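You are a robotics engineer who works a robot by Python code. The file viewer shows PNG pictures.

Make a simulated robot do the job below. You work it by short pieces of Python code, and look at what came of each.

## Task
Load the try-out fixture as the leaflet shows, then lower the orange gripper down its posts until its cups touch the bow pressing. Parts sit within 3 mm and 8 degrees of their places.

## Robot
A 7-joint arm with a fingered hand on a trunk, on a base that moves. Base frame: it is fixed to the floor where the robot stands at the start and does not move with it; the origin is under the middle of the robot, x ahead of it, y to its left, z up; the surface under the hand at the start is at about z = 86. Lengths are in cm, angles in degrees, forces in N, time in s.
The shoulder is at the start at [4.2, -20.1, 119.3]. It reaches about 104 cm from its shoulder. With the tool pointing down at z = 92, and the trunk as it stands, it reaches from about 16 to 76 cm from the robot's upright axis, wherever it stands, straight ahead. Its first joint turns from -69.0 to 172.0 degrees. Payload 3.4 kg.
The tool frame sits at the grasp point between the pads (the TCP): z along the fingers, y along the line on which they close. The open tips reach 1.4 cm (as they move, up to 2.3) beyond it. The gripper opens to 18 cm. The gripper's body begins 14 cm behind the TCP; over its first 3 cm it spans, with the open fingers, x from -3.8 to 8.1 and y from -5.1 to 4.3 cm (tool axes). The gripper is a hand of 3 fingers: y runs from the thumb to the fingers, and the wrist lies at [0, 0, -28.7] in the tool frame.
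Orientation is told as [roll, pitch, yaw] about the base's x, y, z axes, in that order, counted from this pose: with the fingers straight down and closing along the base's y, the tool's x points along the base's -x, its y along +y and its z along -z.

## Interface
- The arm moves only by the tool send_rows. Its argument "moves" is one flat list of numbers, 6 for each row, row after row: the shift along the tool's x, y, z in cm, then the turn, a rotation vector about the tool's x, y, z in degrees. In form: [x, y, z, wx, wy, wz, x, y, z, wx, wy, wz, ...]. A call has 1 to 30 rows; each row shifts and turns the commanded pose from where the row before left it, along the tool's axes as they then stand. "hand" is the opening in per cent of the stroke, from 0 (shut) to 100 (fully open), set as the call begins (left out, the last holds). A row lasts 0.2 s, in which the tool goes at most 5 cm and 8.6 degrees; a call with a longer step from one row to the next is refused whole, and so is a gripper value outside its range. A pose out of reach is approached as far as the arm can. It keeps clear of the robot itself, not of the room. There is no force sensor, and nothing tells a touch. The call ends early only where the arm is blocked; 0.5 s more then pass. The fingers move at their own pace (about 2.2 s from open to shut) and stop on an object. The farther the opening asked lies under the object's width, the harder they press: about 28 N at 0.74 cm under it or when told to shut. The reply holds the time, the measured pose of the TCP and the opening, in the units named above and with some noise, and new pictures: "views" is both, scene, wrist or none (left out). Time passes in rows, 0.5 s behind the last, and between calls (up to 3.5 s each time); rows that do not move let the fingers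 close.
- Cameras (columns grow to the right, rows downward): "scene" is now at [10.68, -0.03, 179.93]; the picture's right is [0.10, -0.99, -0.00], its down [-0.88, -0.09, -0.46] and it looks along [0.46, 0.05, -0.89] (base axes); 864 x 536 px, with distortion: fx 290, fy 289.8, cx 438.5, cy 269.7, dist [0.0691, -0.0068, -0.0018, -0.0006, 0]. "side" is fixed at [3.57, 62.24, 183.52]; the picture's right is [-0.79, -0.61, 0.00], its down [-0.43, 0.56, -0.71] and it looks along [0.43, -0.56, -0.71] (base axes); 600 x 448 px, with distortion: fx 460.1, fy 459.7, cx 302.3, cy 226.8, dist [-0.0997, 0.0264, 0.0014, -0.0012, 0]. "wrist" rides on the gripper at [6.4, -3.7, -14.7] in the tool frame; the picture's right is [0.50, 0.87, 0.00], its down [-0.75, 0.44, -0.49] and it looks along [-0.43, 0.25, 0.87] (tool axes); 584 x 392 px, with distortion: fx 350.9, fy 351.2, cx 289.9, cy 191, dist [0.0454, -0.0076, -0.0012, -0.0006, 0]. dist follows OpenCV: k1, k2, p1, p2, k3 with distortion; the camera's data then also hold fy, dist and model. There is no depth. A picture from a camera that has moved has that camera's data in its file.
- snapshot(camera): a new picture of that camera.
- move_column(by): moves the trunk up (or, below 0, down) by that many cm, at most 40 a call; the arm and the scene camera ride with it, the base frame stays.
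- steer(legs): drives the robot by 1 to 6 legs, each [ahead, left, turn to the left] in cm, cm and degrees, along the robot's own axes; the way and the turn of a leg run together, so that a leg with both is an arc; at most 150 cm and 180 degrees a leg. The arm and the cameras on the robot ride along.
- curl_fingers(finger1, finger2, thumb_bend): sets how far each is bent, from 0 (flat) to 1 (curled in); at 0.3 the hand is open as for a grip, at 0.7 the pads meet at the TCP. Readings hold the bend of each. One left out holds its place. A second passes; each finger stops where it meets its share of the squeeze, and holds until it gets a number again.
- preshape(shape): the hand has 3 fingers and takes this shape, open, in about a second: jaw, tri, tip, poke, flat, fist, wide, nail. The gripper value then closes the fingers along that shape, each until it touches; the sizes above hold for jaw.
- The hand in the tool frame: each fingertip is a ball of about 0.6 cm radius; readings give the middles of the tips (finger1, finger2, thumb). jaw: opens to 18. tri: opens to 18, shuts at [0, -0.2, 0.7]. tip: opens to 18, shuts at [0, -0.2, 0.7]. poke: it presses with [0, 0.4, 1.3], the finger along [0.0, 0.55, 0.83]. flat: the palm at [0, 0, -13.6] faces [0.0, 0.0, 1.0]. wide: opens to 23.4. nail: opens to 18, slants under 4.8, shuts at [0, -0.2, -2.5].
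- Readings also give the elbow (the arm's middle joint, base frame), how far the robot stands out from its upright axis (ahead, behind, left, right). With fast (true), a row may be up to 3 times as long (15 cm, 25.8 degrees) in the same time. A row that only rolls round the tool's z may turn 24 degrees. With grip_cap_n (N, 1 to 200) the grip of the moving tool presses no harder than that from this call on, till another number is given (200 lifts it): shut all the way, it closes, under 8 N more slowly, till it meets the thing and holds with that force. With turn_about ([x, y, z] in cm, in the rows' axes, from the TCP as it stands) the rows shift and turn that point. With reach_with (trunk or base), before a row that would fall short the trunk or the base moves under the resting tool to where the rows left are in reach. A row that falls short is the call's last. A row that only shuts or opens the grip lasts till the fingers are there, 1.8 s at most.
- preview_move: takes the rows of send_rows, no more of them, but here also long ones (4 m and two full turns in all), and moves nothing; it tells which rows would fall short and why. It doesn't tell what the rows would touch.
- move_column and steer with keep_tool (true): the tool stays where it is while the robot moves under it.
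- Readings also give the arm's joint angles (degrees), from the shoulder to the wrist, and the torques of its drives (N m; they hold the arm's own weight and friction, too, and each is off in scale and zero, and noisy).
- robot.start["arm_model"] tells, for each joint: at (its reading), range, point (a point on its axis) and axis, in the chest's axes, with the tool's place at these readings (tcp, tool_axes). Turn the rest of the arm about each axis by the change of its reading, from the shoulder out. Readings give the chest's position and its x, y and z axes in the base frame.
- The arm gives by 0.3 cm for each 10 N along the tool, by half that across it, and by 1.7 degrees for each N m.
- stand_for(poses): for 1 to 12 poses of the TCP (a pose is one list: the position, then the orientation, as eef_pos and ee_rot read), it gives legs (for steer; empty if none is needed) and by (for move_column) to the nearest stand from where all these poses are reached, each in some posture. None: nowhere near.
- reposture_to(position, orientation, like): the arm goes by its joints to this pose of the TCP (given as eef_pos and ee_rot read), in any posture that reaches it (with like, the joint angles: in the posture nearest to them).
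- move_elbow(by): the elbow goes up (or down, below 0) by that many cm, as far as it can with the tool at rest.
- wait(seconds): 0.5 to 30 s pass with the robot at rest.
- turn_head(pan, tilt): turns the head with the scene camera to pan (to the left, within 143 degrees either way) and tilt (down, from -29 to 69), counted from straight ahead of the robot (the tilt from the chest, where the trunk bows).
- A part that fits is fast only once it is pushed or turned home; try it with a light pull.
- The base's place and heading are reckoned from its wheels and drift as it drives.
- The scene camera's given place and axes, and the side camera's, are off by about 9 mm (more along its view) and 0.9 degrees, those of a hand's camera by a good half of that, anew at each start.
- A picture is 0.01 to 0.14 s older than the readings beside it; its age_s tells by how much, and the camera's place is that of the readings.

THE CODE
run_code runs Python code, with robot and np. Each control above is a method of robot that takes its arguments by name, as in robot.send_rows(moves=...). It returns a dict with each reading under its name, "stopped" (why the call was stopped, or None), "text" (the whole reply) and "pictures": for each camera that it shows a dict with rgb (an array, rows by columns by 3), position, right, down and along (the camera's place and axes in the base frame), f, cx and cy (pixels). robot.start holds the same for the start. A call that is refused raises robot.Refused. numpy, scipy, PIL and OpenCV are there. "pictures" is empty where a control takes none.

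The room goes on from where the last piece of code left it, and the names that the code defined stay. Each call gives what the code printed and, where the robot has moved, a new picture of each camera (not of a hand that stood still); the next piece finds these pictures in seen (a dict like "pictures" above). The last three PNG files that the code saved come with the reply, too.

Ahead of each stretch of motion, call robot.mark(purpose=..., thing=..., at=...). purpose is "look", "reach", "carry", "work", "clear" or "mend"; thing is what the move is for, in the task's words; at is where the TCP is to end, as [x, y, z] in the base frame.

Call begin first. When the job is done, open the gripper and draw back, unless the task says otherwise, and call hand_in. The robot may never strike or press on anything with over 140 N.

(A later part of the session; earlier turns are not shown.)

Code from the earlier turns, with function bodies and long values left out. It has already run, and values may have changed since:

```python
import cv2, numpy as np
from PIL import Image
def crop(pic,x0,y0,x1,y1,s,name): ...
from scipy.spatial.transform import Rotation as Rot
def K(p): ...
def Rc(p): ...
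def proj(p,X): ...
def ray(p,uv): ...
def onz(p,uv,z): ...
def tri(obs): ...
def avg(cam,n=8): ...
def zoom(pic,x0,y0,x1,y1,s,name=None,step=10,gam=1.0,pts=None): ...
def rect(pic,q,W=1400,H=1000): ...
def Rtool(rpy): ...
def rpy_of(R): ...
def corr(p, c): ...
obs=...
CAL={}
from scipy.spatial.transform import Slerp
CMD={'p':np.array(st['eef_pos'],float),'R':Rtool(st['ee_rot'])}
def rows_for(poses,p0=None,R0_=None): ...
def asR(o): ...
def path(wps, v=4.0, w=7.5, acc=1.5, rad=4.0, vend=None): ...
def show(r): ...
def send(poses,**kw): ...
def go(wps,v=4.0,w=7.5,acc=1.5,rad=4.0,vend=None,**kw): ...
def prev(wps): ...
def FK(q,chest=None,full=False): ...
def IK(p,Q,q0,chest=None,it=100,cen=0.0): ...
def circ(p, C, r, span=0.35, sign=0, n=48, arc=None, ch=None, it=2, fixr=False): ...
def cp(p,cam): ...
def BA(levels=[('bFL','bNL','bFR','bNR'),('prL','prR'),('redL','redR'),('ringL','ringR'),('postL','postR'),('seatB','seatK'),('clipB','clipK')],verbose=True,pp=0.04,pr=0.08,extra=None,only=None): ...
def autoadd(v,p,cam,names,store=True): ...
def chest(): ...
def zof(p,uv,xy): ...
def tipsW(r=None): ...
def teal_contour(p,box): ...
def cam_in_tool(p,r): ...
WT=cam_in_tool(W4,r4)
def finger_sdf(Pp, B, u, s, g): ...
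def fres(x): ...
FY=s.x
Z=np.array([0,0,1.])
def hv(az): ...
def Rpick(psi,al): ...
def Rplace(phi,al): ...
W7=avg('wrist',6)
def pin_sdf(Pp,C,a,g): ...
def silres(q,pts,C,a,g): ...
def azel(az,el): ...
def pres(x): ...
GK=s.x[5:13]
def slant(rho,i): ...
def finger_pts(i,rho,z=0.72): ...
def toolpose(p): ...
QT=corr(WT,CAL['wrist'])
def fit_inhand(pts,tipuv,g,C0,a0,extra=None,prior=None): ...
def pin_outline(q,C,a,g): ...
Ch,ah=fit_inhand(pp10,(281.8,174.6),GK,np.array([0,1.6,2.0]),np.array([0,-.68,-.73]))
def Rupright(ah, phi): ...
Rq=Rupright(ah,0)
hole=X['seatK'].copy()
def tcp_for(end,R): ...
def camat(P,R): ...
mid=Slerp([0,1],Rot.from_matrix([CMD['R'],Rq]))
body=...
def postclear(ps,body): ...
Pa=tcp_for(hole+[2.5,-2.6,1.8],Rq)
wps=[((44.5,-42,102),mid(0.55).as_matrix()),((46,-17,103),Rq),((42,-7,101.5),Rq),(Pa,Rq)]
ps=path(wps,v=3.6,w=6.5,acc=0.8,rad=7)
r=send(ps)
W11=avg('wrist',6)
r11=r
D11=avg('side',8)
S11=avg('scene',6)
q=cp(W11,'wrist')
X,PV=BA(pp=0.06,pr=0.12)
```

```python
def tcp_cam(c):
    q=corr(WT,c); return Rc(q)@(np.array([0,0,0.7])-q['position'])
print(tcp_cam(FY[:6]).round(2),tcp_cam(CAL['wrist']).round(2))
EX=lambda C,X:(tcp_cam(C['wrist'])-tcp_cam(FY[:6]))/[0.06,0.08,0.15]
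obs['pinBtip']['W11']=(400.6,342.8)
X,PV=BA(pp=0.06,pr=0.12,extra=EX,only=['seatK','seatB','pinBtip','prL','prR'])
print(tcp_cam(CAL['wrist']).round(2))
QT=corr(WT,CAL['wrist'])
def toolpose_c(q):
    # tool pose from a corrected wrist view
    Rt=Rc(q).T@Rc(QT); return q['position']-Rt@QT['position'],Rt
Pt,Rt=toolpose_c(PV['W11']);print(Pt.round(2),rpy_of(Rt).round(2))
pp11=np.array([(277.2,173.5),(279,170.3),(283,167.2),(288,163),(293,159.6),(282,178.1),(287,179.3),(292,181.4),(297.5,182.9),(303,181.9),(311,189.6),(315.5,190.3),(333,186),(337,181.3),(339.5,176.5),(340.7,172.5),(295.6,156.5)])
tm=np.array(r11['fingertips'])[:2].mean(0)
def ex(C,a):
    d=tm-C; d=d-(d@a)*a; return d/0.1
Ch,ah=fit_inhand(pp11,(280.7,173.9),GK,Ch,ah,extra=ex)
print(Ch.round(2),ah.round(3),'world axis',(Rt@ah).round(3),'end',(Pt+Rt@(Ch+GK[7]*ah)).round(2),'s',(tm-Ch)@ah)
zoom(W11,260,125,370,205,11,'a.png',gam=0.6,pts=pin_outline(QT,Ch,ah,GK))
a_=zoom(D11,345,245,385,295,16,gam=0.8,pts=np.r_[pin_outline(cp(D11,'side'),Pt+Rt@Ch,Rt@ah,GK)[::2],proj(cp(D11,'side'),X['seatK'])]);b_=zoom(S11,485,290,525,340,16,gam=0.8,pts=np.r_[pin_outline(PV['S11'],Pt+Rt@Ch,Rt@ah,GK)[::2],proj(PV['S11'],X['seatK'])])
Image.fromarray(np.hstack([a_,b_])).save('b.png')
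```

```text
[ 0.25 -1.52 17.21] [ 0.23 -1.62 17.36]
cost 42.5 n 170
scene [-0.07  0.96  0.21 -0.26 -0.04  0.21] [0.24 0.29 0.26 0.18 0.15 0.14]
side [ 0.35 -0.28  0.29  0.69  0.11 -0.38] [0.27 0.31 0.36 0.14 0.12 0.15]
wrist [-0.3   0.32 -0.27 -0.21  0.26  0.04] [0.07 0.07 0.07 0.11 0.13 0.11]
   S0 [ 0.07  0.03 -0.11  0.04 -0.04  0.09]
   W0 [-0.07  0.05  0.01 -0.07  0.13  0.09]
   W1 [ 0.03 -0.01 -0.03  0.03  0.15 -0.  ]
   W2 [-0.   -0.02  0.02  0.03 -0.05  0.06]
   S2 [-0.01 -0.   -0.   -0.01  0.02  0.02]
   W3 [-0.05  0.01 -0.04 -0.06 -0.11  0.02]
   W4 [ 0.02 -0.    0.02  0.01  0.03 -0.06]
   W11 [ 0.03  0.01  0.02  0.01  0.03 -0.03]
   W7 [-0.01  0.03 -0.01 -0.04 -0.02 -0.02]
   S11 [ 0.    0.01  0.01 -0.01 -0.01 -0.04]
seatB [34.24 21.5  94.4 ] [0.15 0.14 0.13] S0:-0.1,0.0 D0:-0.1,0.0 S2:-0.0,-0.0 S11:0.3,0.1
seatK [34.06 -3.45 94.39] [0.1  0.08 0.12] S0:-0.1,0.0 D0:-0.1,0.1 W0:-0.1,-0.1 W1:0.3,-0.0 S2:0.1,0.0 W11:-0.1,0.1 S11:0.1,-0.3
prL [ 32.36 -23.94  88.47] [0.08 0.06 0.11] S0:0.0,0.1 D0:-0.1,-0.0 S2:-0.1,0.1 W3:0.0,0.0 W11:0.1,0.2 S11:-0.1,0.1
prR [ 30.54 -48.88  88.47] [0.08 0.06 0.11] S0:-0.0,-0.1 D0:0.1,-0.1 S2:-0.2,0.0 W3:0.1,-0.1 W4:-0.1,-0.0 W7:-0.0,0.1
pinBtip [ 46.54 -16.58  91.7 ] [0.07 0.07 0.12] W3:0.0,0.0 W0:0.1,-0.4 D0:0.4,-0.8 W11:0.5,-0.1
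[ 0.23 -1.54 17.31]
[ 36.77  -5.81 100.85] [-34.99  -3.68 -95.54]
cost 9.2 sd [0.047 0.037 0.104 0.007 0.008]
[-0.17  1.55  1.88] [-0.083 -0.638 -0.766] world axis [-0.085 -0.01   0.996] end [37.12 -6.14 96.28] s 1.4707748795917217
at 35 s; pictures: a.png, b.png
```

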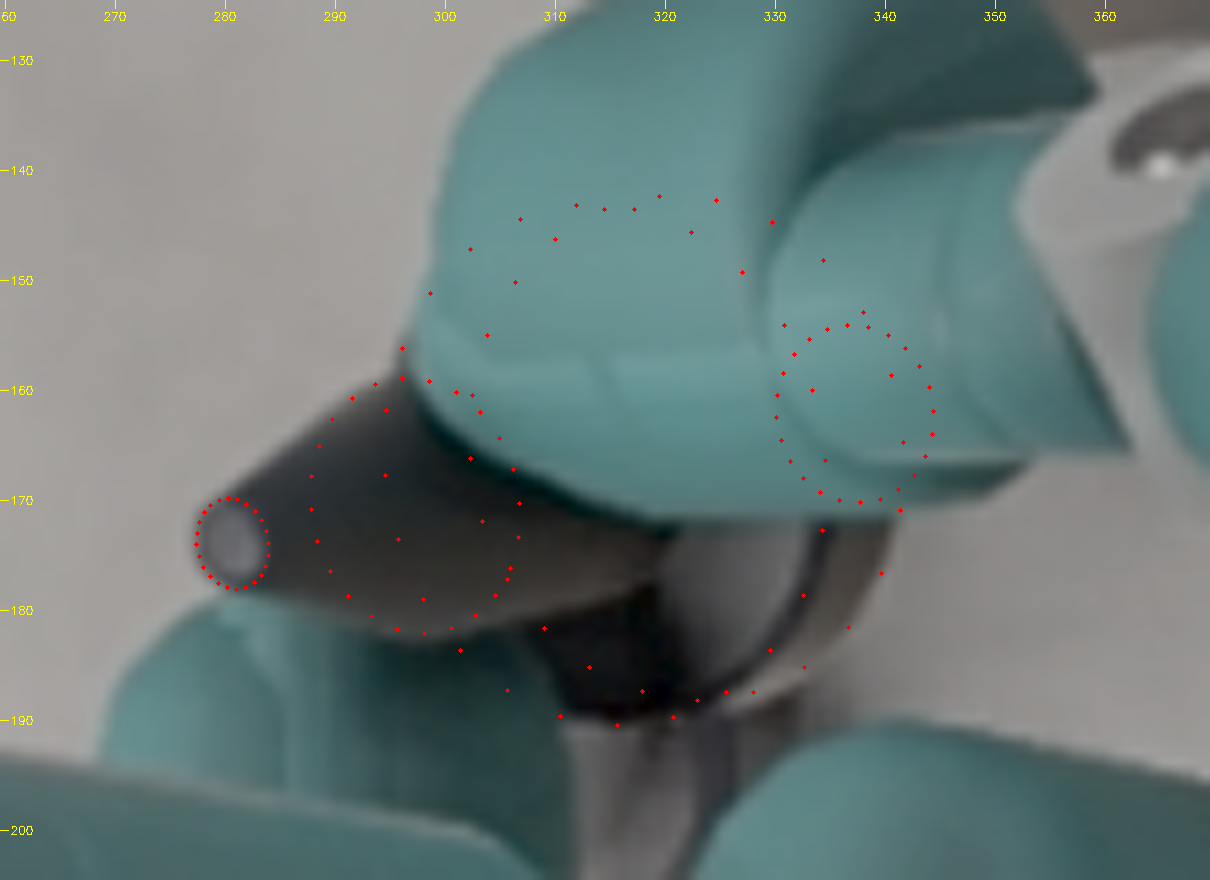

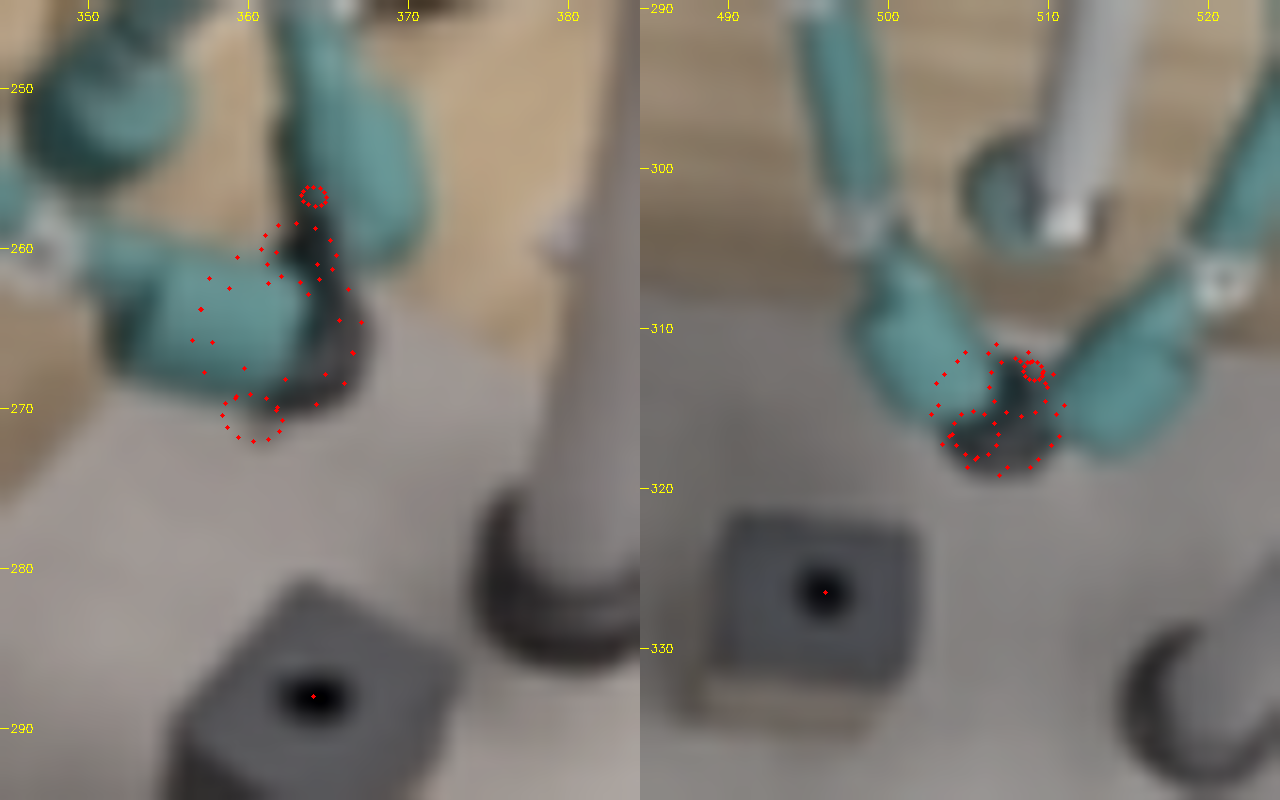

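```python
OFF={'p':CMD['p']-Pt,'R':CMD['R']@Rt.T}
def tocmd(P,R): return (np.array(P)+OFF['p'],OFF['R']@R)
hole=X['seatK'].copy()
def align(a,R):
    # smallest turn of R that takes tool vector a to +Z
    v=R@a;ax=np.cross(v,Z);return Rot.from_rotvec(ax/np.linalg.norm(ax)*np.arccos(v@Z)).as_matrix()@R
Rq=align(ah,Rt);print(rpy_of(Rq))
r=go([tocmd(tcp_for(hole+[0.3,-0.3,1.3],Rq),Rq),tocmd(tcp_for(hole+[0,0,0.5],Rq),Rq)],v=1.5,acc=0.6,vend=0.3,rad=1)
W12=avg('wrist',6);r12=r;D12=avg('side',10);S12=avg('scene',8)
q=cp(W12,'wrist');Pt2,Rt2=toolpose_c(q);print(Pt2.round(2),'end',(Pt2+Rt2@(Ch+GK[7]*ah)).round(2),(Rt2@ah).round(3))
zoom(W12,250,100,420,230,7,'a.png',gam=0.6,pts=np.r_[pin_outline(QT,Ch,ah,GK),proj(q,hole)])
a_=zoom(D12,345,255,385,305,16,gam=0.7,pts=np.r_[pin_outline(cp(D12,'side'),Pt2+Rt2@Ch,Rt2@ah,GK)[::2],proj(cp(D12,'side'),X['seatK'])]);b_=zoom(D12,345,255,385,305,16,gam=0.6)
Image.fromarray(np.hstack([a_,b_])).save('b.png')
```

```text
[-39.80638211  -4.73432161 -95.19008401]
t 36.5 pos [34.36, -3.12, 99.37] rot [-39.5, -4.7, -95.1] w 3.19 stopped None
  cmd [34.22 -3.07 99.35] [-39.7  -4.9 -95.1] tips [[0.67, 0.53, 0.73], [-1.38, 0.54, 0.92], [0.05, 4.06, -2.29]] bend [0.69, 0.66, 0.92]
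  q [92.4, 42.6, -106.9, 95.3, -60.0, 99.8, -122.2] tau [21.75, 0.53, 8.7, -1.09, 0.76, 0.24, -0.03] elbow [32.96, -31.6, 128.1] chest [0.97, 11.62, 128.38]
[34.28 -3.16 99.36] end [34.25 -3.54 94.78] [-0.003  0.003  1.   ]
at 36 s; pictures: scene, wrist, side, a.png, b.png
```

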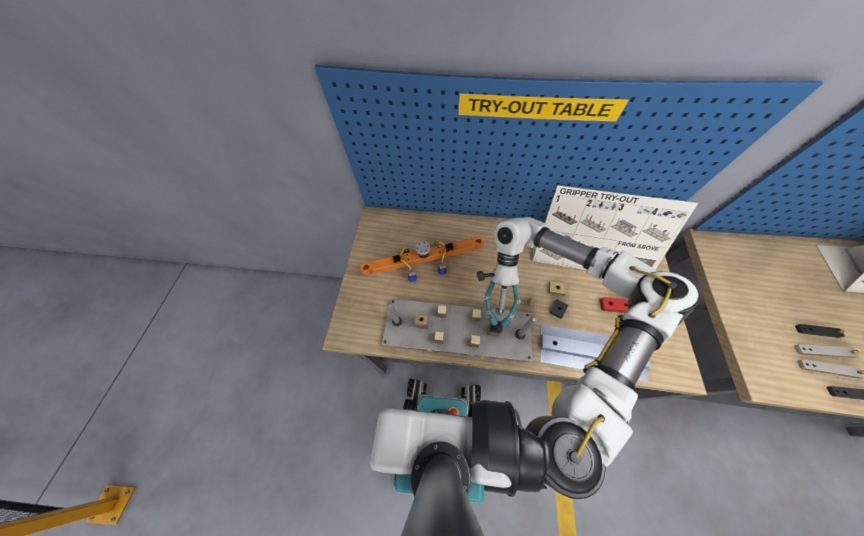

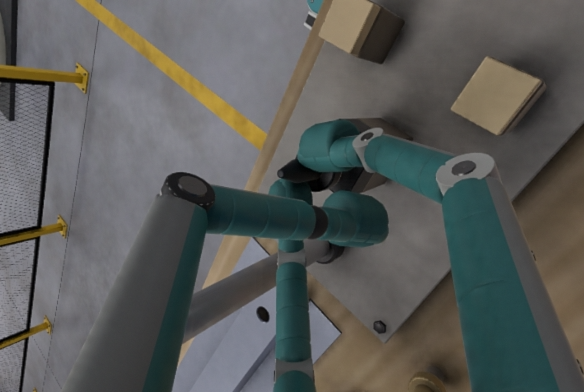

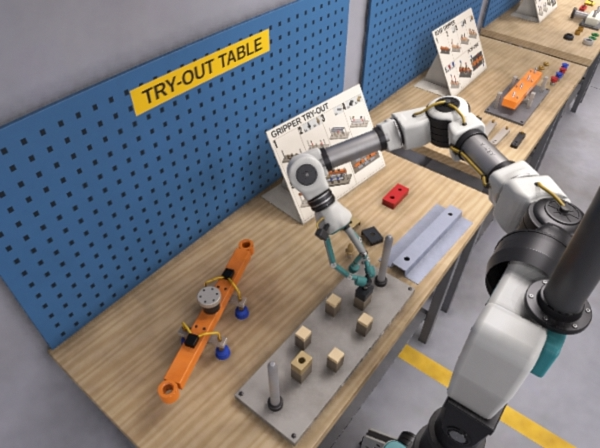

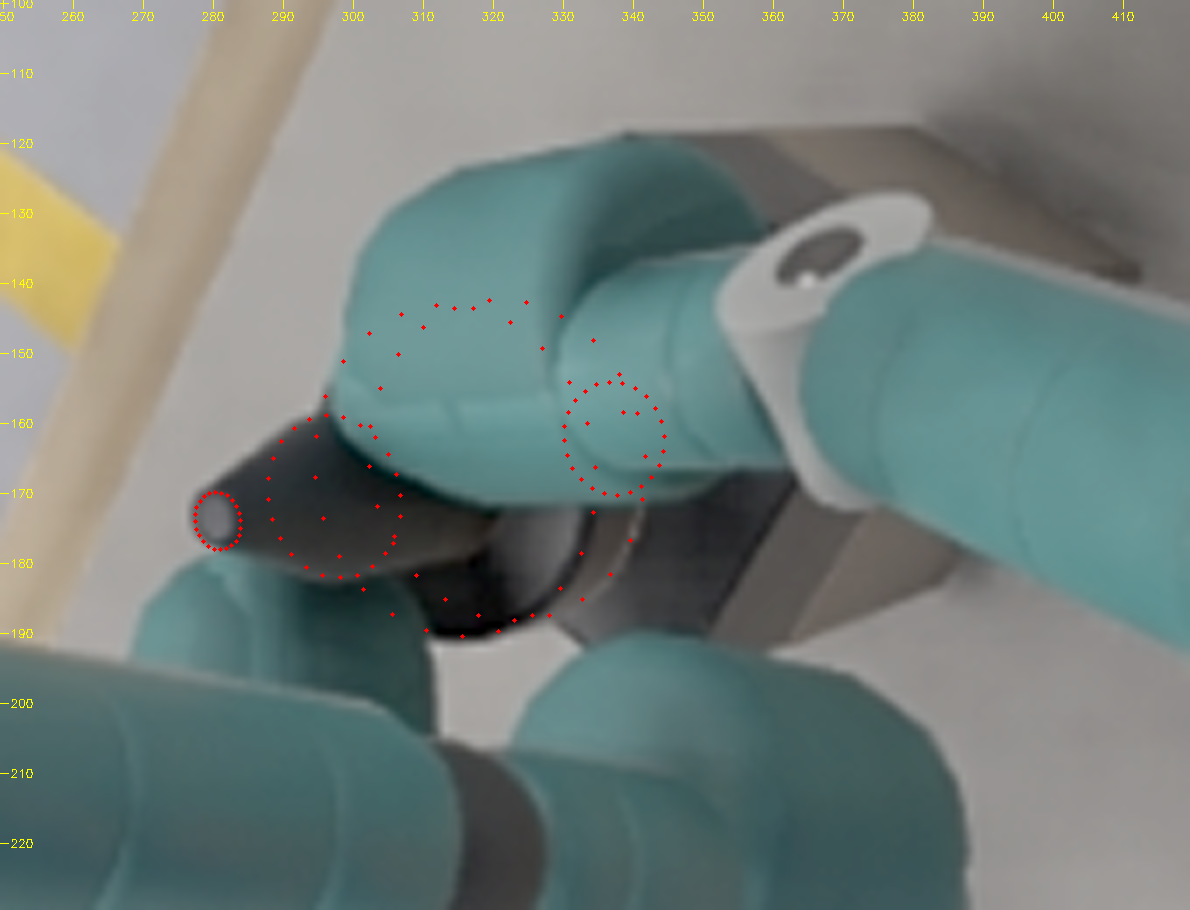

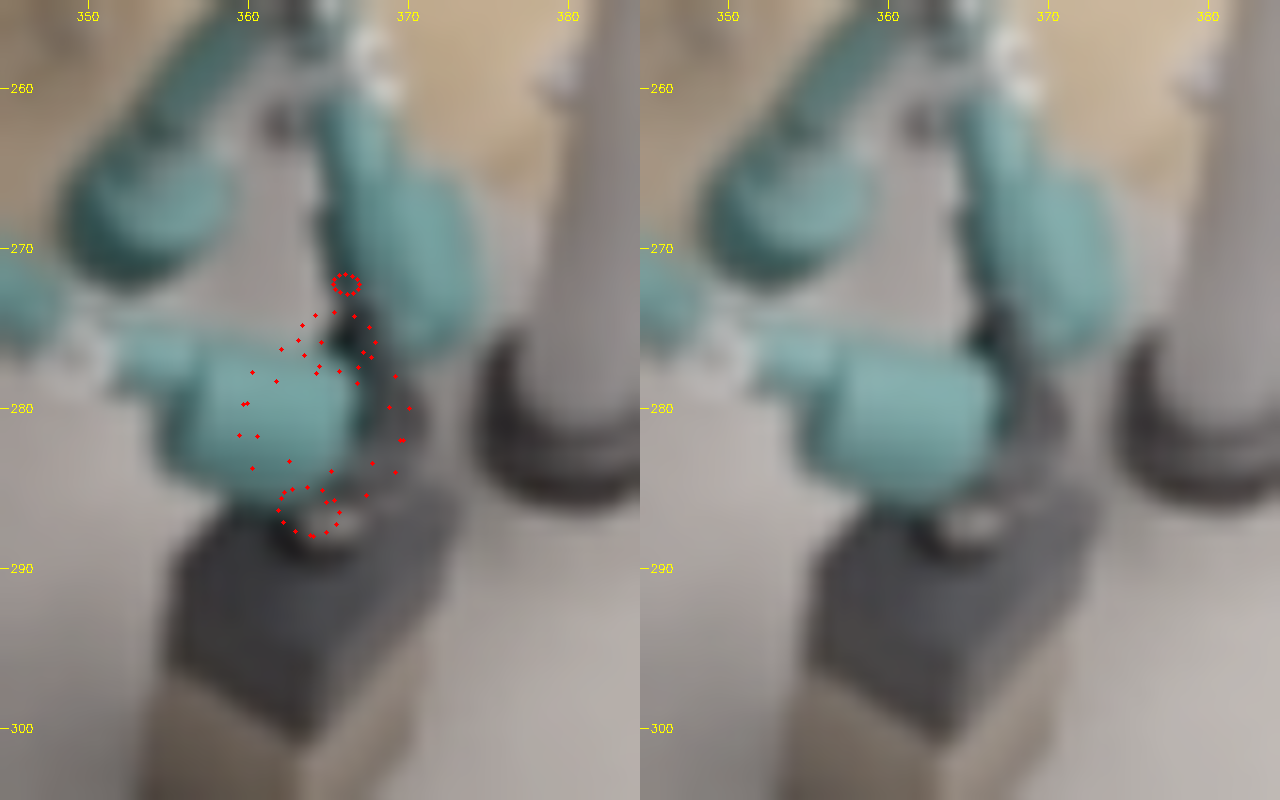

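```python
autoadd('W12',W12,'wrist',['bFR','prL'])
X,PV=BA(pp=0.08,pr=0.12,extra=EX,only=['seatK','bFR','prL'],verbose=False)
QT=corr(WT,CAL['wrist'])
q=PV['W12'];Pt2,Rt2=toolpose_c(q);hole=X['seatK']
print('hole',hole.round(2),'end',(Pt2+Rt2@(Ch+GK[7]*ah)).round(2),(Rt2@ah).round(3))
# seat block edges seen in both close views
q11=PV['W11']
for nm,u11,u12 in [('edge+y top',[(364.5,78),(344,118)],[(361.5,168),(351,189)])]:
    print(nm,onz(q11,u11,hole[2]).round(2),onz(q,u12,hole[2]).round(2))
print('edge -x',onz(q11,[(335,57),(362,73)],hole[2]).round(2),onz(q11,[(322,61),(303,104)],hole[2]).round(2),onz(q11,[(304,115),(315,122)],hole[2]).round(2),onz(q,[(329.5,188.7),(333,192)],hole[2]).round(2))
dq=cp(D12,'side')
print('side: hole',proj(dq,hole).round(2),'collar',proj(dq,Pt2+Rt2@Ch).round(2),'end',proj(dq,Pt2+Rt2@(Ch+GK[7]*ah)).round(2))
g=D12['rgb'].astype(float).mean(2)
np.set_printoptions(linewidth=200)
print(np.arange(359,375));print(g[279:291,359:375].round(0).astype(int))
```

```text
W12 bFR [0.1  0.03 0.  ] 0.55 0.019 [379.2 326.7]
W12 prL [0.09 0.01 0.  ] 0.83 0.012 [262.4 314. ]
hole [34.09 -3.45 94.37] end [34.21 -3.54 94.78] [-0.003  0.003  1.   ]
edge+y top [[35.56 -1.63 94.37]
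 [35.58 -4.2  94.37]] [[35.52 -3.13 94.37]
 [35.62 -4.56 94.37]]
edge -x [[33.27 -1.41 94.37]
 [35.28 -1.46 94.37]] [[32.59 -1.96 94.37]
 [32.62 -4.82 94.37]] [[33.02 -5.4  94.37]
 [33.94 -5.4  94.37]] [[34.43 -5.4  94.37]
 [34.73 -5.43 94.37]]
side: hole [[364.09 288.04]] collar [[364.98 280.97]] end [[364.06 286.54]]
[359 360 361 362 363 364 365 366 367 368 369 370 371 372 373 374]
[[119 119 118 118 119 118 115 104  56  37  43  50  78  99  96  72]
 [110 111 113 113 115 116 113  96  51  37  44  45  63  97  93  64]
 [101 102 104 106 108 110 108  83  40  37  46  45  57  93  87  56]
 [ 90  92  94  96  98 101 100  79  47  46  50  52  65  91  86  57]
 [ 78  80  83  85  88  92  91  74  58  56  57  63  76  88  85  62]
 [ 69  71  73  76  79  80  72  57  56  56  54  63  79  85  84  73]
 [ 62  62  65  68  69  62  46  39  45  51  55  63  67  72  81  84]
 [ 46  37  43  47  47  52  52  52  52  59  66  63  59  62  71  89]
 [ 26  25  24  20  33  63  74  88  71  54  56  57  58  60  71  93]
 [ 27  28  22  13  21  51  63  67  57  50  54  55  55  57  78  98]
 [ 29  29  25  17  14  24  29  32  43  50  55  56  56  65  95 106]
 [ 29  30  29  27  26  26  30  37  47  51  55  59  62  74 107 113]]
at 36 s; pictures: none, as the robot has not moved
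```

```python
p0=CMD['p'].copy();Rn=CMD['R']
d=np.array([-0.05,0.13,0])
ps=[(p0+d*k+[0,0,-z],Rn) for k,z in[(0.7,0.03),(1,0.12),(1,0.3),(1,0.5),(1,0.75),(1,1.05),(1,1.35),(1,1.6)]]
r=send(ps)
W13=avg('wrist',6);r13=r;D13=avg('side',10)
q=cp(W13,'wrist');Pt2,Rt2=toolpose_c(q);print(Pt2.round(2),'end',(Pt2+Rt2@(Ch+GK[7]*ah)).round(2),(Rt2@ah).round(3))
zoom(W13,250,100,420,230,7,'a.png',gam=0.6,pts=np.r_[pin_outline(QT,Ch,ah,GK),proj(q,hole)])
a_=zoom(D13,345,255,385,305,16,gam=0.7,pts=np.r_[pin_outline(cp(D13,'side'),Pt2+Rt2@Ch,Rt2@ah,GK)[::2],proj(cp(D13,'side'),X['seatK'])]);b_=zoom(D13,345,255,385,305,16,gam=0.6)
Image.fromarray(np.hstack([a_,b_])).save('b.png')
```

```text
t 38.7 pos [34.14, -3.04, 97.71] rot [-39.5, -4.7, -95.1] w 3.22 stopped None
  cmd [34.17 -2.94 97.75] [-39.7  -4.9 -95.1] tips [[0.63, 0.4, 0.68], [-1.51, 0.46, 0.81], [0.05, 4.06, -2.29]] bend [0.69, 0.66, 0.92]
  q [90.9, 42.4, -107.1, 94.9, -61.1, 98.7, -122.7] tau [23.03, 1.49, 8.81, -0.21, 0.99, 0.43, 0.0] elbow [33.07, -31.59, 126.94] chest [0.95, 11.64, 128.38]
[34.16 -3.09 97.71] end [34.13 -3.47 93.13] [-0.002  0.001  1.   ]
at 39 s; pictures: scene, wrist, side, a.png, b.png
```

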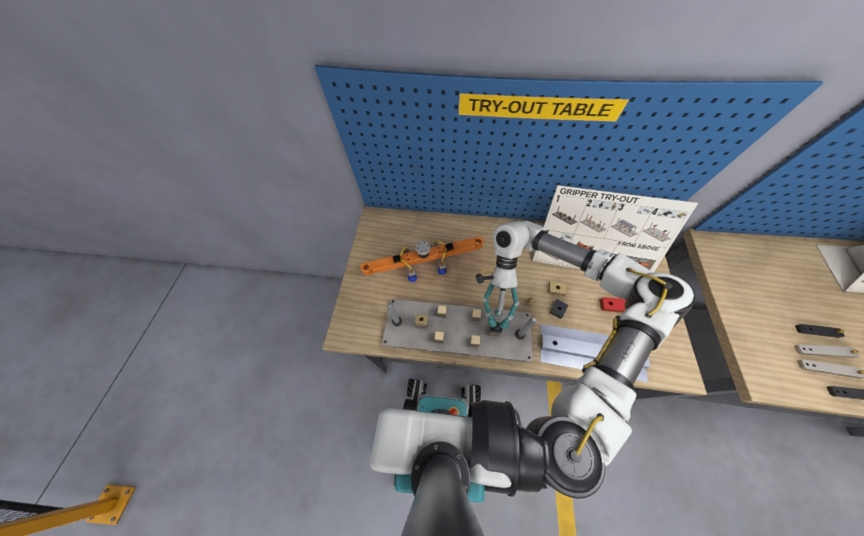

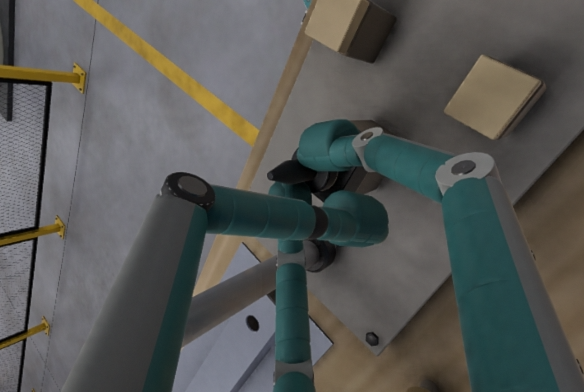

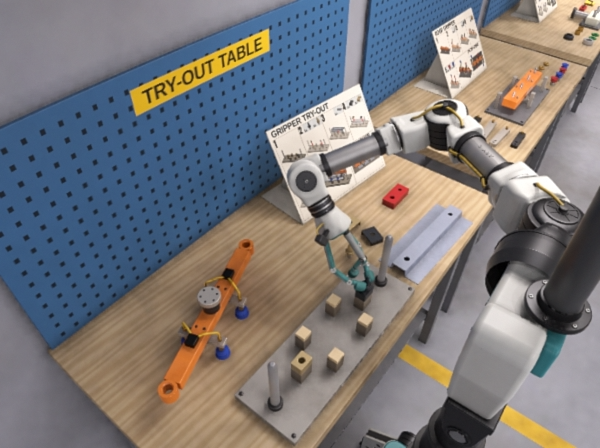

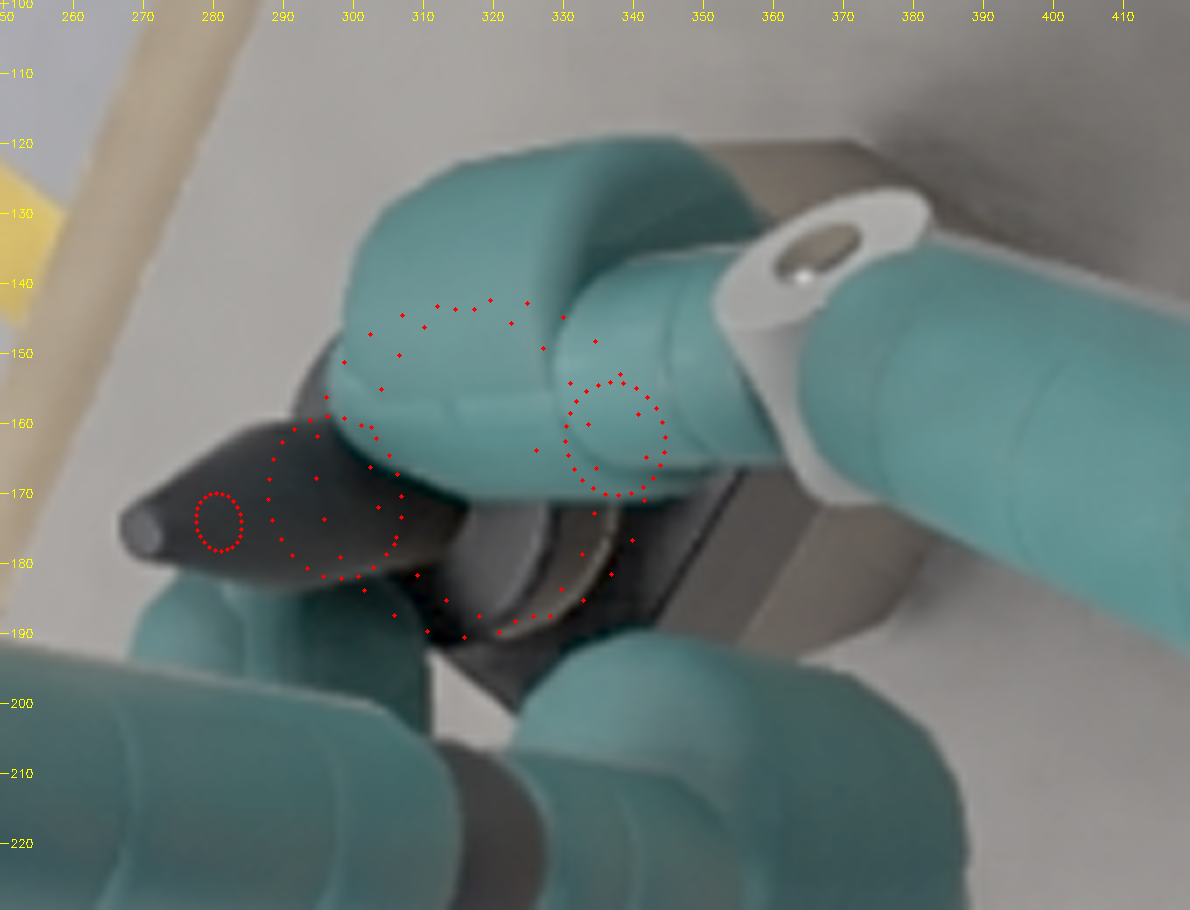

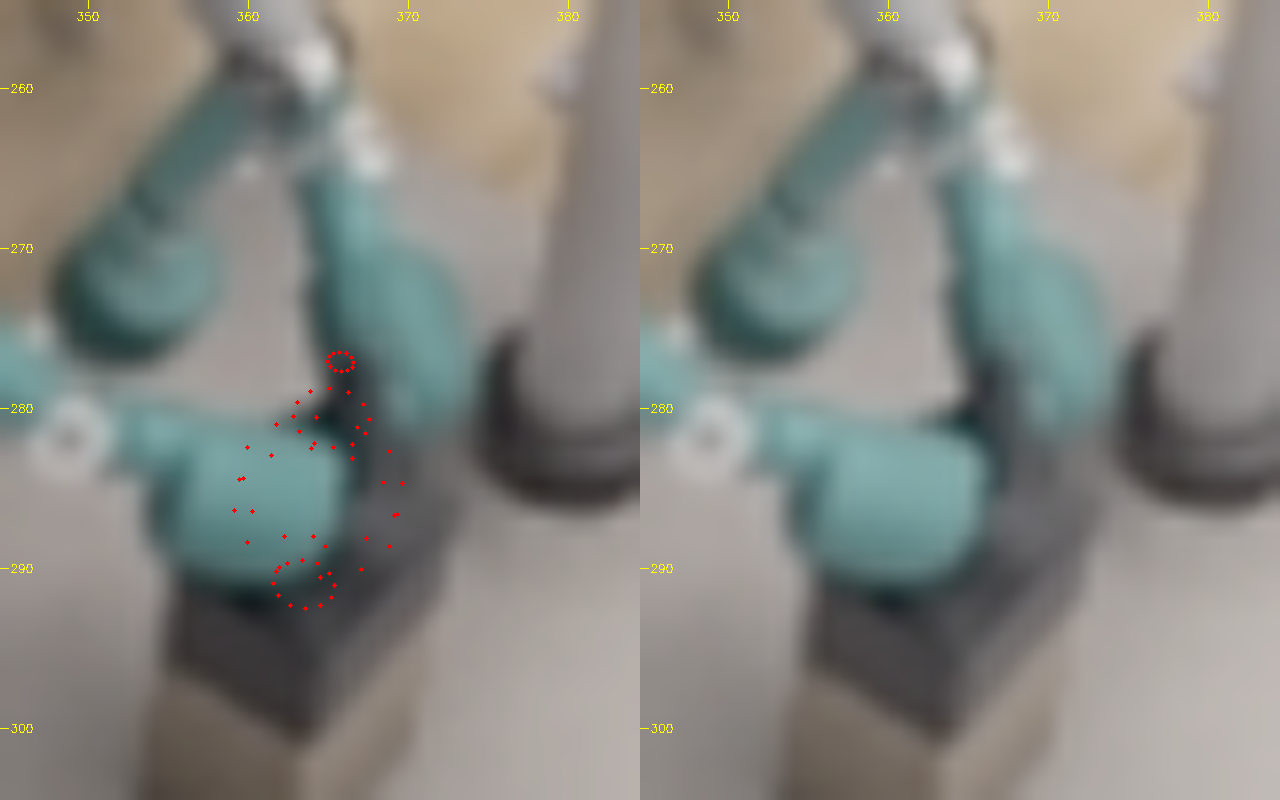

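```python
pp13=np.array([(266.7,175),(268,171.5),(273,168.3),(279,164),(285,160.7),(289,159.7),(291.5,157),(294,152),(297.3,147.7),(270,179.5),(276,180.6),(283,182.7),(290,183.9),(296,183.2),(303,181.7),(312,191.6),(317,191.8),(323,190.5),(328,188),(333,183.5),(336.5,177.5),(337.7,172)])
C2,a2=fit_inhand(pp13,(269.9,175.2),GK,Ch,ah)
tm=np.array(r13['fingertips'])[:2].mean(0);d=tm-C2
print(C2.round(2),a2.round(3),'s',(d@a2).round(2),'off',(d-(d@a2)*a2).round(2))
print('world collar',(Pt2+Rt2@C2).round(2),'axis',(Rt2@a2).round(3),'end',(Pt2+Rt2@(C2+GK[7]*a2)).round(2),'hole',hole.round(2))
def ex(C,a):
    d=tm-C; d=d-(d@a)*a; return d/0.05
C3,a3=fit_inhand(pp13,(269.9,175.2),GK,Ch,ah,extra=ex)
print('world collar',(Pt2+Rt2@C3).round(2),'axis',(Rt2@a3).round(3),'end',(Pt2+Rt2@(C3+GK[7]*a3)).round(2),'s',(tm-C3)@a3)
zoom(W13,255,130,365,210,11,'a.png',gam=0.5,pts=pin_outline(QT,C3,a3,GK))
```

```text
cost 14.8 sd [0.051 0.03  0.098 0.005 0.006]
[-0.05  1.16  1.14] [-0.13  -0.681 -0.721] s 0.84 off [-0.28 -0.16  0.2 ]
world collar [34.31 -3.29 96.1 ] axis [-0.068 -0.041  0.997] end [34.46 -3.2  93.94] hole [34.09 -3.45 94.37]
cost 22.1 sd [0.047 0.035 0.105 0.007 0.008]
world collar [34.18 -3.44 95.82] axis [-0.083 -0.045  0.996] end [34.36 -3.34 93.67] s 1.1008608858241786
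at 39 s; pictures: a.png
```

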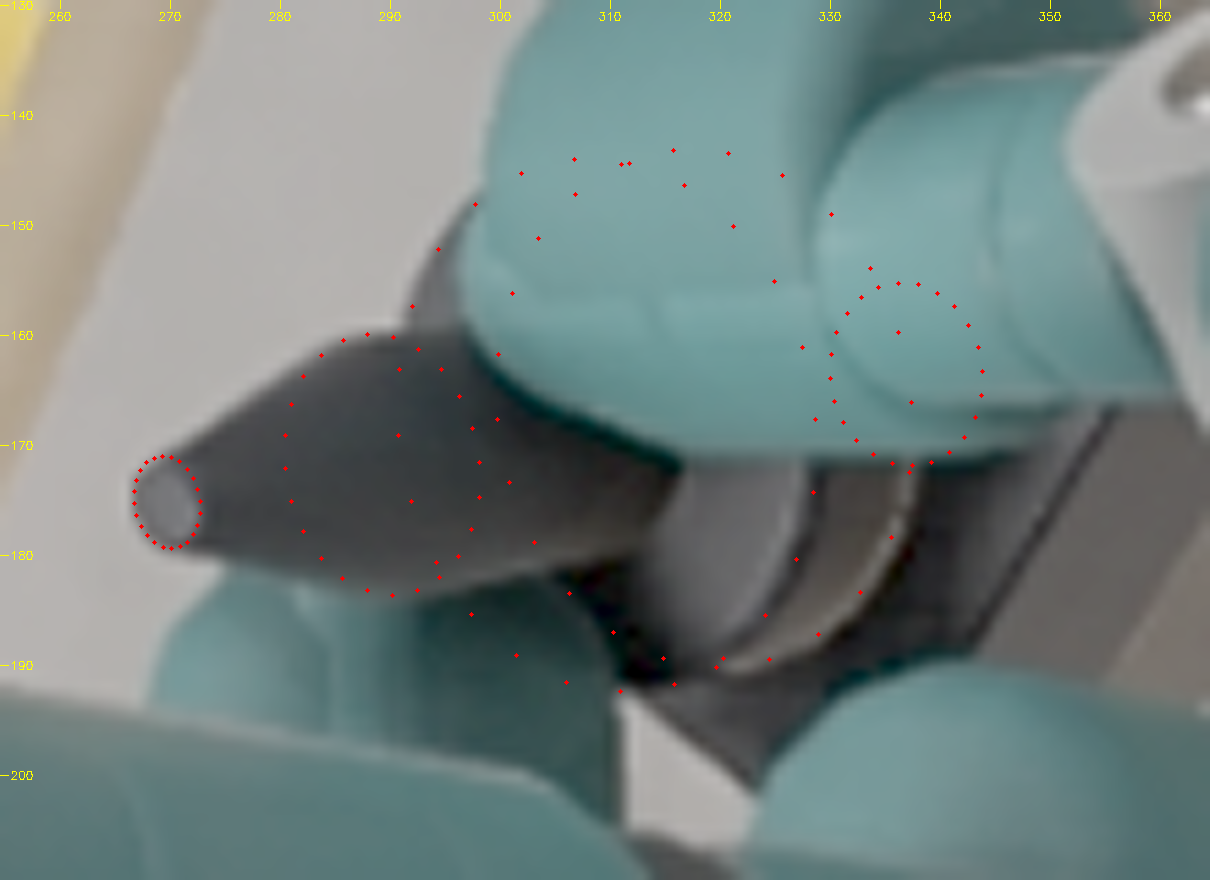

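```python
S13=avg('scene',10);D13=avg('side',16)
rayd=Rt2@C3+Pt2-q['position'];rayd/=np.linalg.norm(rayd);print(rayd.round(2))
ims=[]
for t in(-0.8,0,0.4):
    Cw=Pt2+Rt2@C3+t*rayd
    ims.append(zoom(D13,352,266,378,298,18,gam=0.55,step=5,pts=pin_outline(cp(D13,'side'),Cw,Rt2@a3,GK)[::2]))
ims.append(zoom(D13,352,266,378,298,18,gam=0.55,step=5))
Image.fromarray(np.hstack(ims)).save('a.png')
g=D13['rgb'].astype(float).mean(2)
print(np.arange(359,375));print(g[272:294,359:375].round(0).astype(int))
ims=[]
for t in(-0.8,0,0.4):
    Cw=Pt2+Rt2@C3+t*rayd
    ims.append(zoom(S13,484,312,510,340,18,gam=0.55,step=5,pts=pin_outline(cp(S13,'scene'),Cw,Rt2@a3,GK)[::2]))
ims.append(zoom(S13,484,312,510,340,18,gam=0.55,step=5))
Image.fromarray(np.hstack(ims)).save('b.png')
```

```text
[-0.39 -0.38 -0.84]
[359 360 361 362 363 364 365 366 367 368 369 370 371 372 373 374]
[[115 119 120 121 112  68  51  74  88  96 107 112 108 105 113 123]
 [117 120 120 120 101  54  45  70  86  93 105 112 110 104 106 117]
 [120 122 122 124 110  58  41  63  83  89 100 111 111 106 103 113]
 [123 124 124 127 120  64  38  55  72  83  94 107 112 108 104 109]
 [126 127 126 129 126  76  39  45  60  80  89 100 110 109 105 103]
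 [127 128 127 128 128  93  45  32  42  64  79  93 105 108 104  91]
 [129 129 127 130 131 108  49  23  33  53  74  87  96 102 100  80]
 [131 130 129 130 131 113  50  23  33  51  80  90  88  92  90  71]
 [129 127 125 112  91  59  23  24  33  47  75  89  79  81  78  59]
 [113 111 107  84  61  35  17  22  32  44  62  74  71  73  67  50]
 [113 110 109 104  96  78  52  28  30  42  50  58  66  69  65  48]
 [119 117 114 113 113 109  96  52  30  42  48  50  63  69  68  53]
 [117 116 115 114 115 114 110  65  33  44  49  48  63  70  73  66]
 [110 111 111 112 113 112 104  58  37  49  51  52  61  66  74  80]
 [101 103 105 107 108 109 100  60  53  58  56  58  60  61  68  86]
 [ 91  93  96  97 100 101  91  59  56  60  59  57  57  59  71  92]
 [ 79  82  84  87  91  90  70  47  51  53  57  57  55  60  81  98]
 [ 72  74  76  79  80  73  45  32  40  48  52  52  55  68  99 107]
 [ 61  64  68  67  58  45  28  29  34  39  43  52  61  76 110 114]
 [ 32  32  35  35  32  26  26  30  31  34  46  59  65  83 116 120]
 [ 17  11  14  21  27  31  33  33  33  43  57  64  69  95 121 124]
 [ 25  18  18  22  29  36  39  35  41  55  63  67  84 113 124 124]]
at 39 s; pictures: a.png, b.png
```

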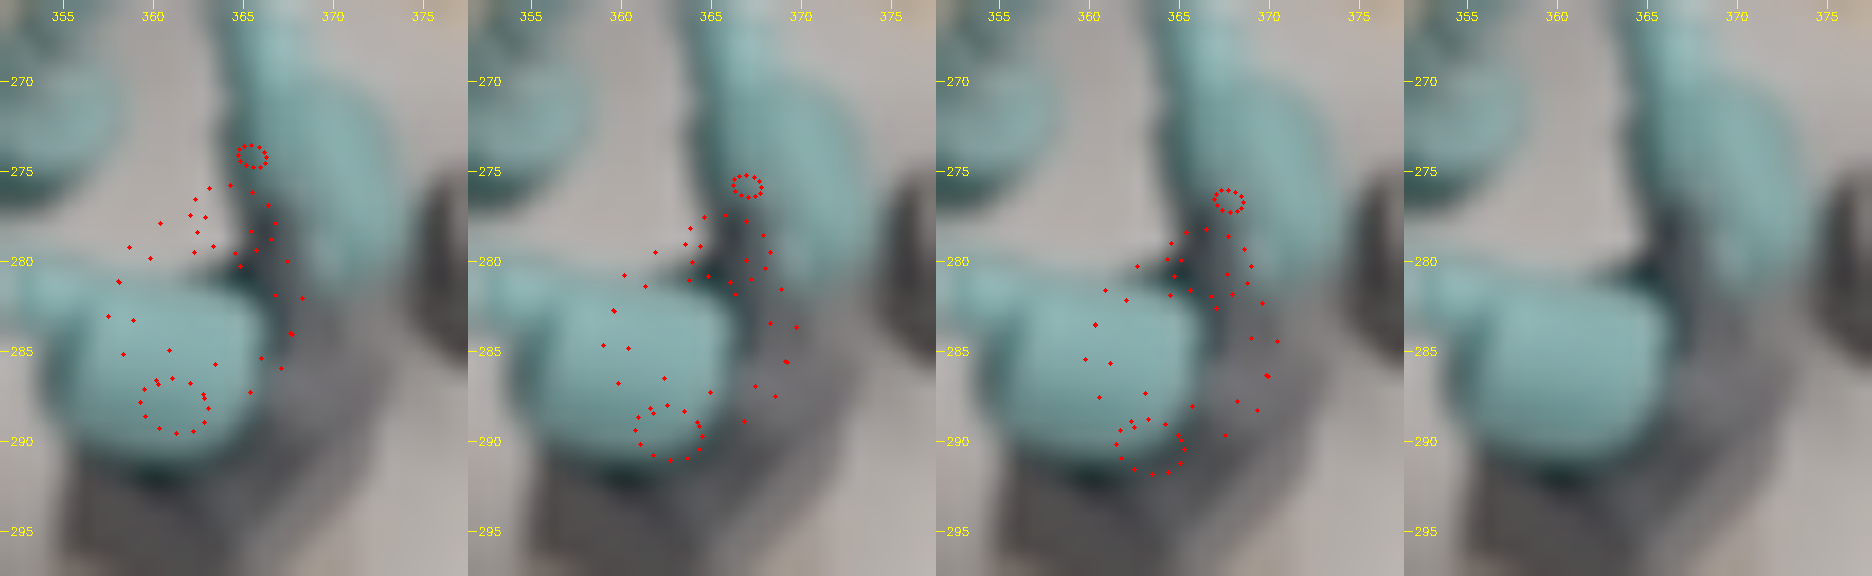

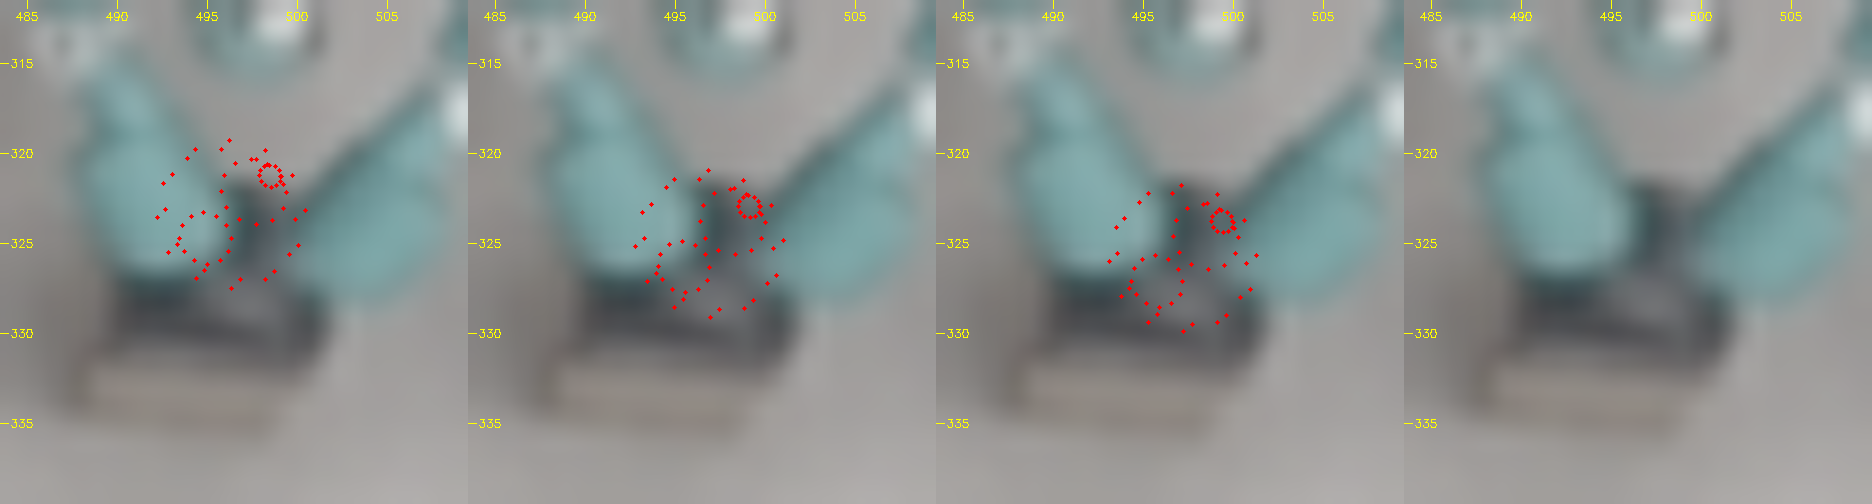

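```python
p0=CMD['p'].copy();d=np.array([0.2,0.15,0])
ps=[(p0+d*k+[0,0,-z],Rn) for k,z in[(0.6,0.0),(1,0.08),(1,0.3),(1,0.55),(1,0.75)]]
r=send(ps)
W14=avg('wrist',6);r14=r;D14=avg('side',10)
q=cp(W14,'wrist');Pt2,Rt2=toolpose_c(q)
Cs=hole+[0,0,GK[1]]
zoom(W14,250,120,380,215,10,'a.png',gam=0.5,pts=pin_outline(q,Cs,Z,GK))
```

```text
t 40.1 pos [34.49, -2.87, 97.06] rot [-39.5, -4.7, -95.1] w 3.26 stopped None
  cmd [34.37 -2.79 97.  ] [-39.7  -4.9 -95.1] tips [[0.63, 0.4, 0.68], [-1.33, 0.33, 0.79], [0.05, 4.06, -2.29]] bend [0.69, 0.66, 0.92]
  q [90.2, 41.9, -107.2, 94.1, -61.6, 98.3, -123.0] tau [22.26, 0.57, 8.47, -0.67, 0.85, 0.32, -0.09] elbow [33.23, -31.18, 126.69] chest [0.98, 11.63, 128.38]
at 40 s; pictures: scene, wrist, side, a.png
```

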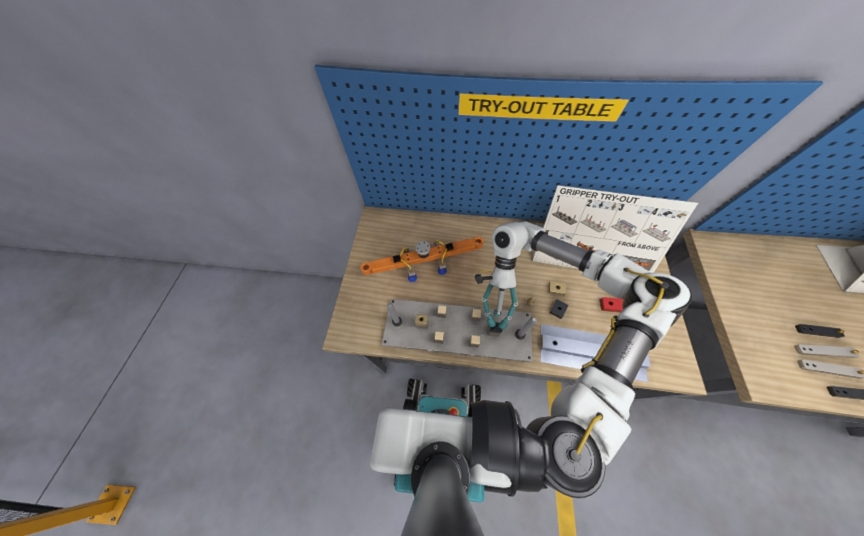

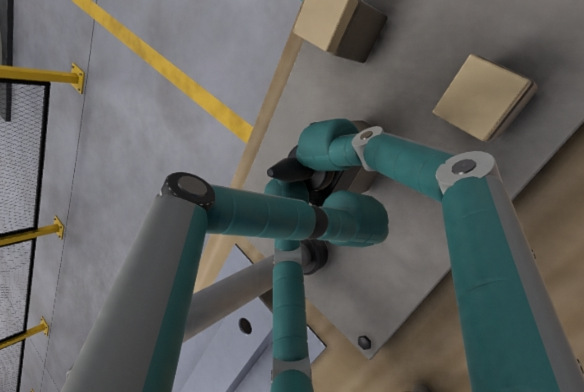

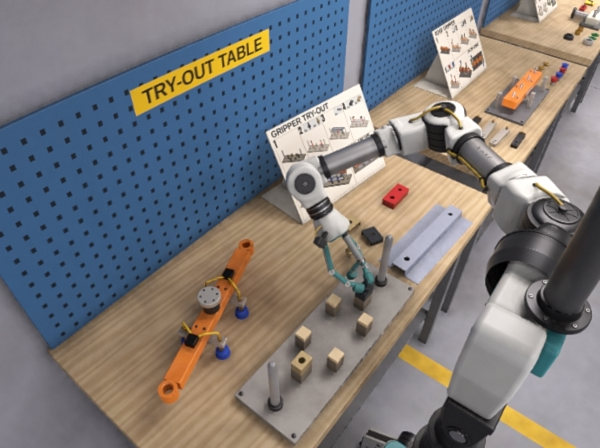

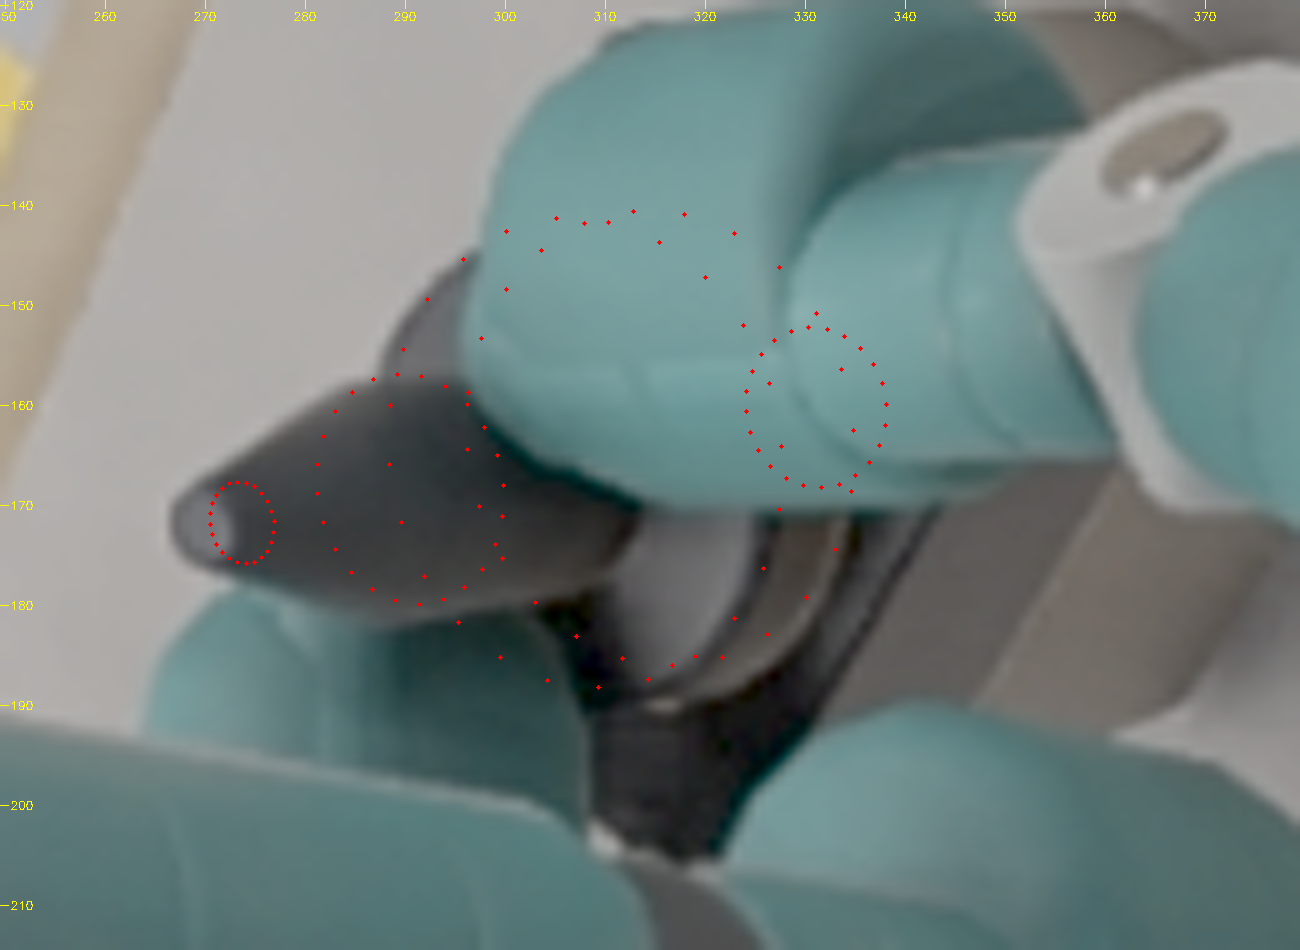

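```python
robot.mark(purpose='clear',thing='black locating pin',at=[39,-4,104])
r=robot.curl_fingers(finger1=0.59,finger2=0.59); show(r)
r=go([(CMD['p']+[1,0,3],CMD['R']),(CMD['p']+[4.5,-0.8,7],CMD['R'])],v=2.5,acc=0.8,rad=2)
W15=avg('wrist',6);r15=r;D15=avg('side',10)
q=cp(W15,'wrist');uv=proj(q,Cs)[0].astype(int);print(uv)
a_=zoom(W15,uv[0]-50,max(uv[1]-45,0),uv[0]+50,max(uv[1]-45,0)+90,8,gam=0.5,pts=pin_outline(q,Cs,Z,GK))
b_=zoom(D15,345,265,385,305,18,gam=0.55,pts=pin_outline(cp(D15,'side'),Cs,Z,GK)[::2])
Image.fromarray(np.hstack([a_,b_])).save('a.png')
```

```text
t 41.5 pos [34.48, -2.86, 97.06] rot [-39.5, -4.7, -95.1] w 3.13 stopped None
  cmd [34.37 -2.79 97.  ] [-39.7  -4.9 -95.1] tips [[2.34, 1.34, 0.7], [-2.61, 1.54, 0.79], [0.05, 4.06, -2.29]] bend [0.61, 0.59, 0.92]
  q [90.2, 41.9, -107.2, 94.1, -61.6, 98.3, -123.0] tau [22.73, 1.22, 8.46, -0.55, 0.86, 0.37, -0.02] elbow [33.23, -31.18, 126.69] chest [0.97, 11.63, 128.38]
t 43.5 pos [38.95, -3.76, 103.94] rot [-39.5, -4.7, -95.1] w 3.22 stopped None
  cmd [ 38.87  -3.59 104.  ] [-39.7  -4.9 -95.1] tips [[2.64, 1.53, 0.74], [-2.69, 1.47, 0.76], [0.05, 4.06, -2.29]] bend [0.59, 0.59, 0.92]
  q [95.0, 39.7, -105.2, 86.3, -58.0, 106.1, -126.3] tau [24.36, -0.08, 8.5, -1.46, 0.84, 0.47, -0.05] elbow [34.12, -29.99, 130.66] chest [0.94, 11.66, 129.2]
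[321 113]
at 43 s; pictures: scene, wrist, side, a.png
```

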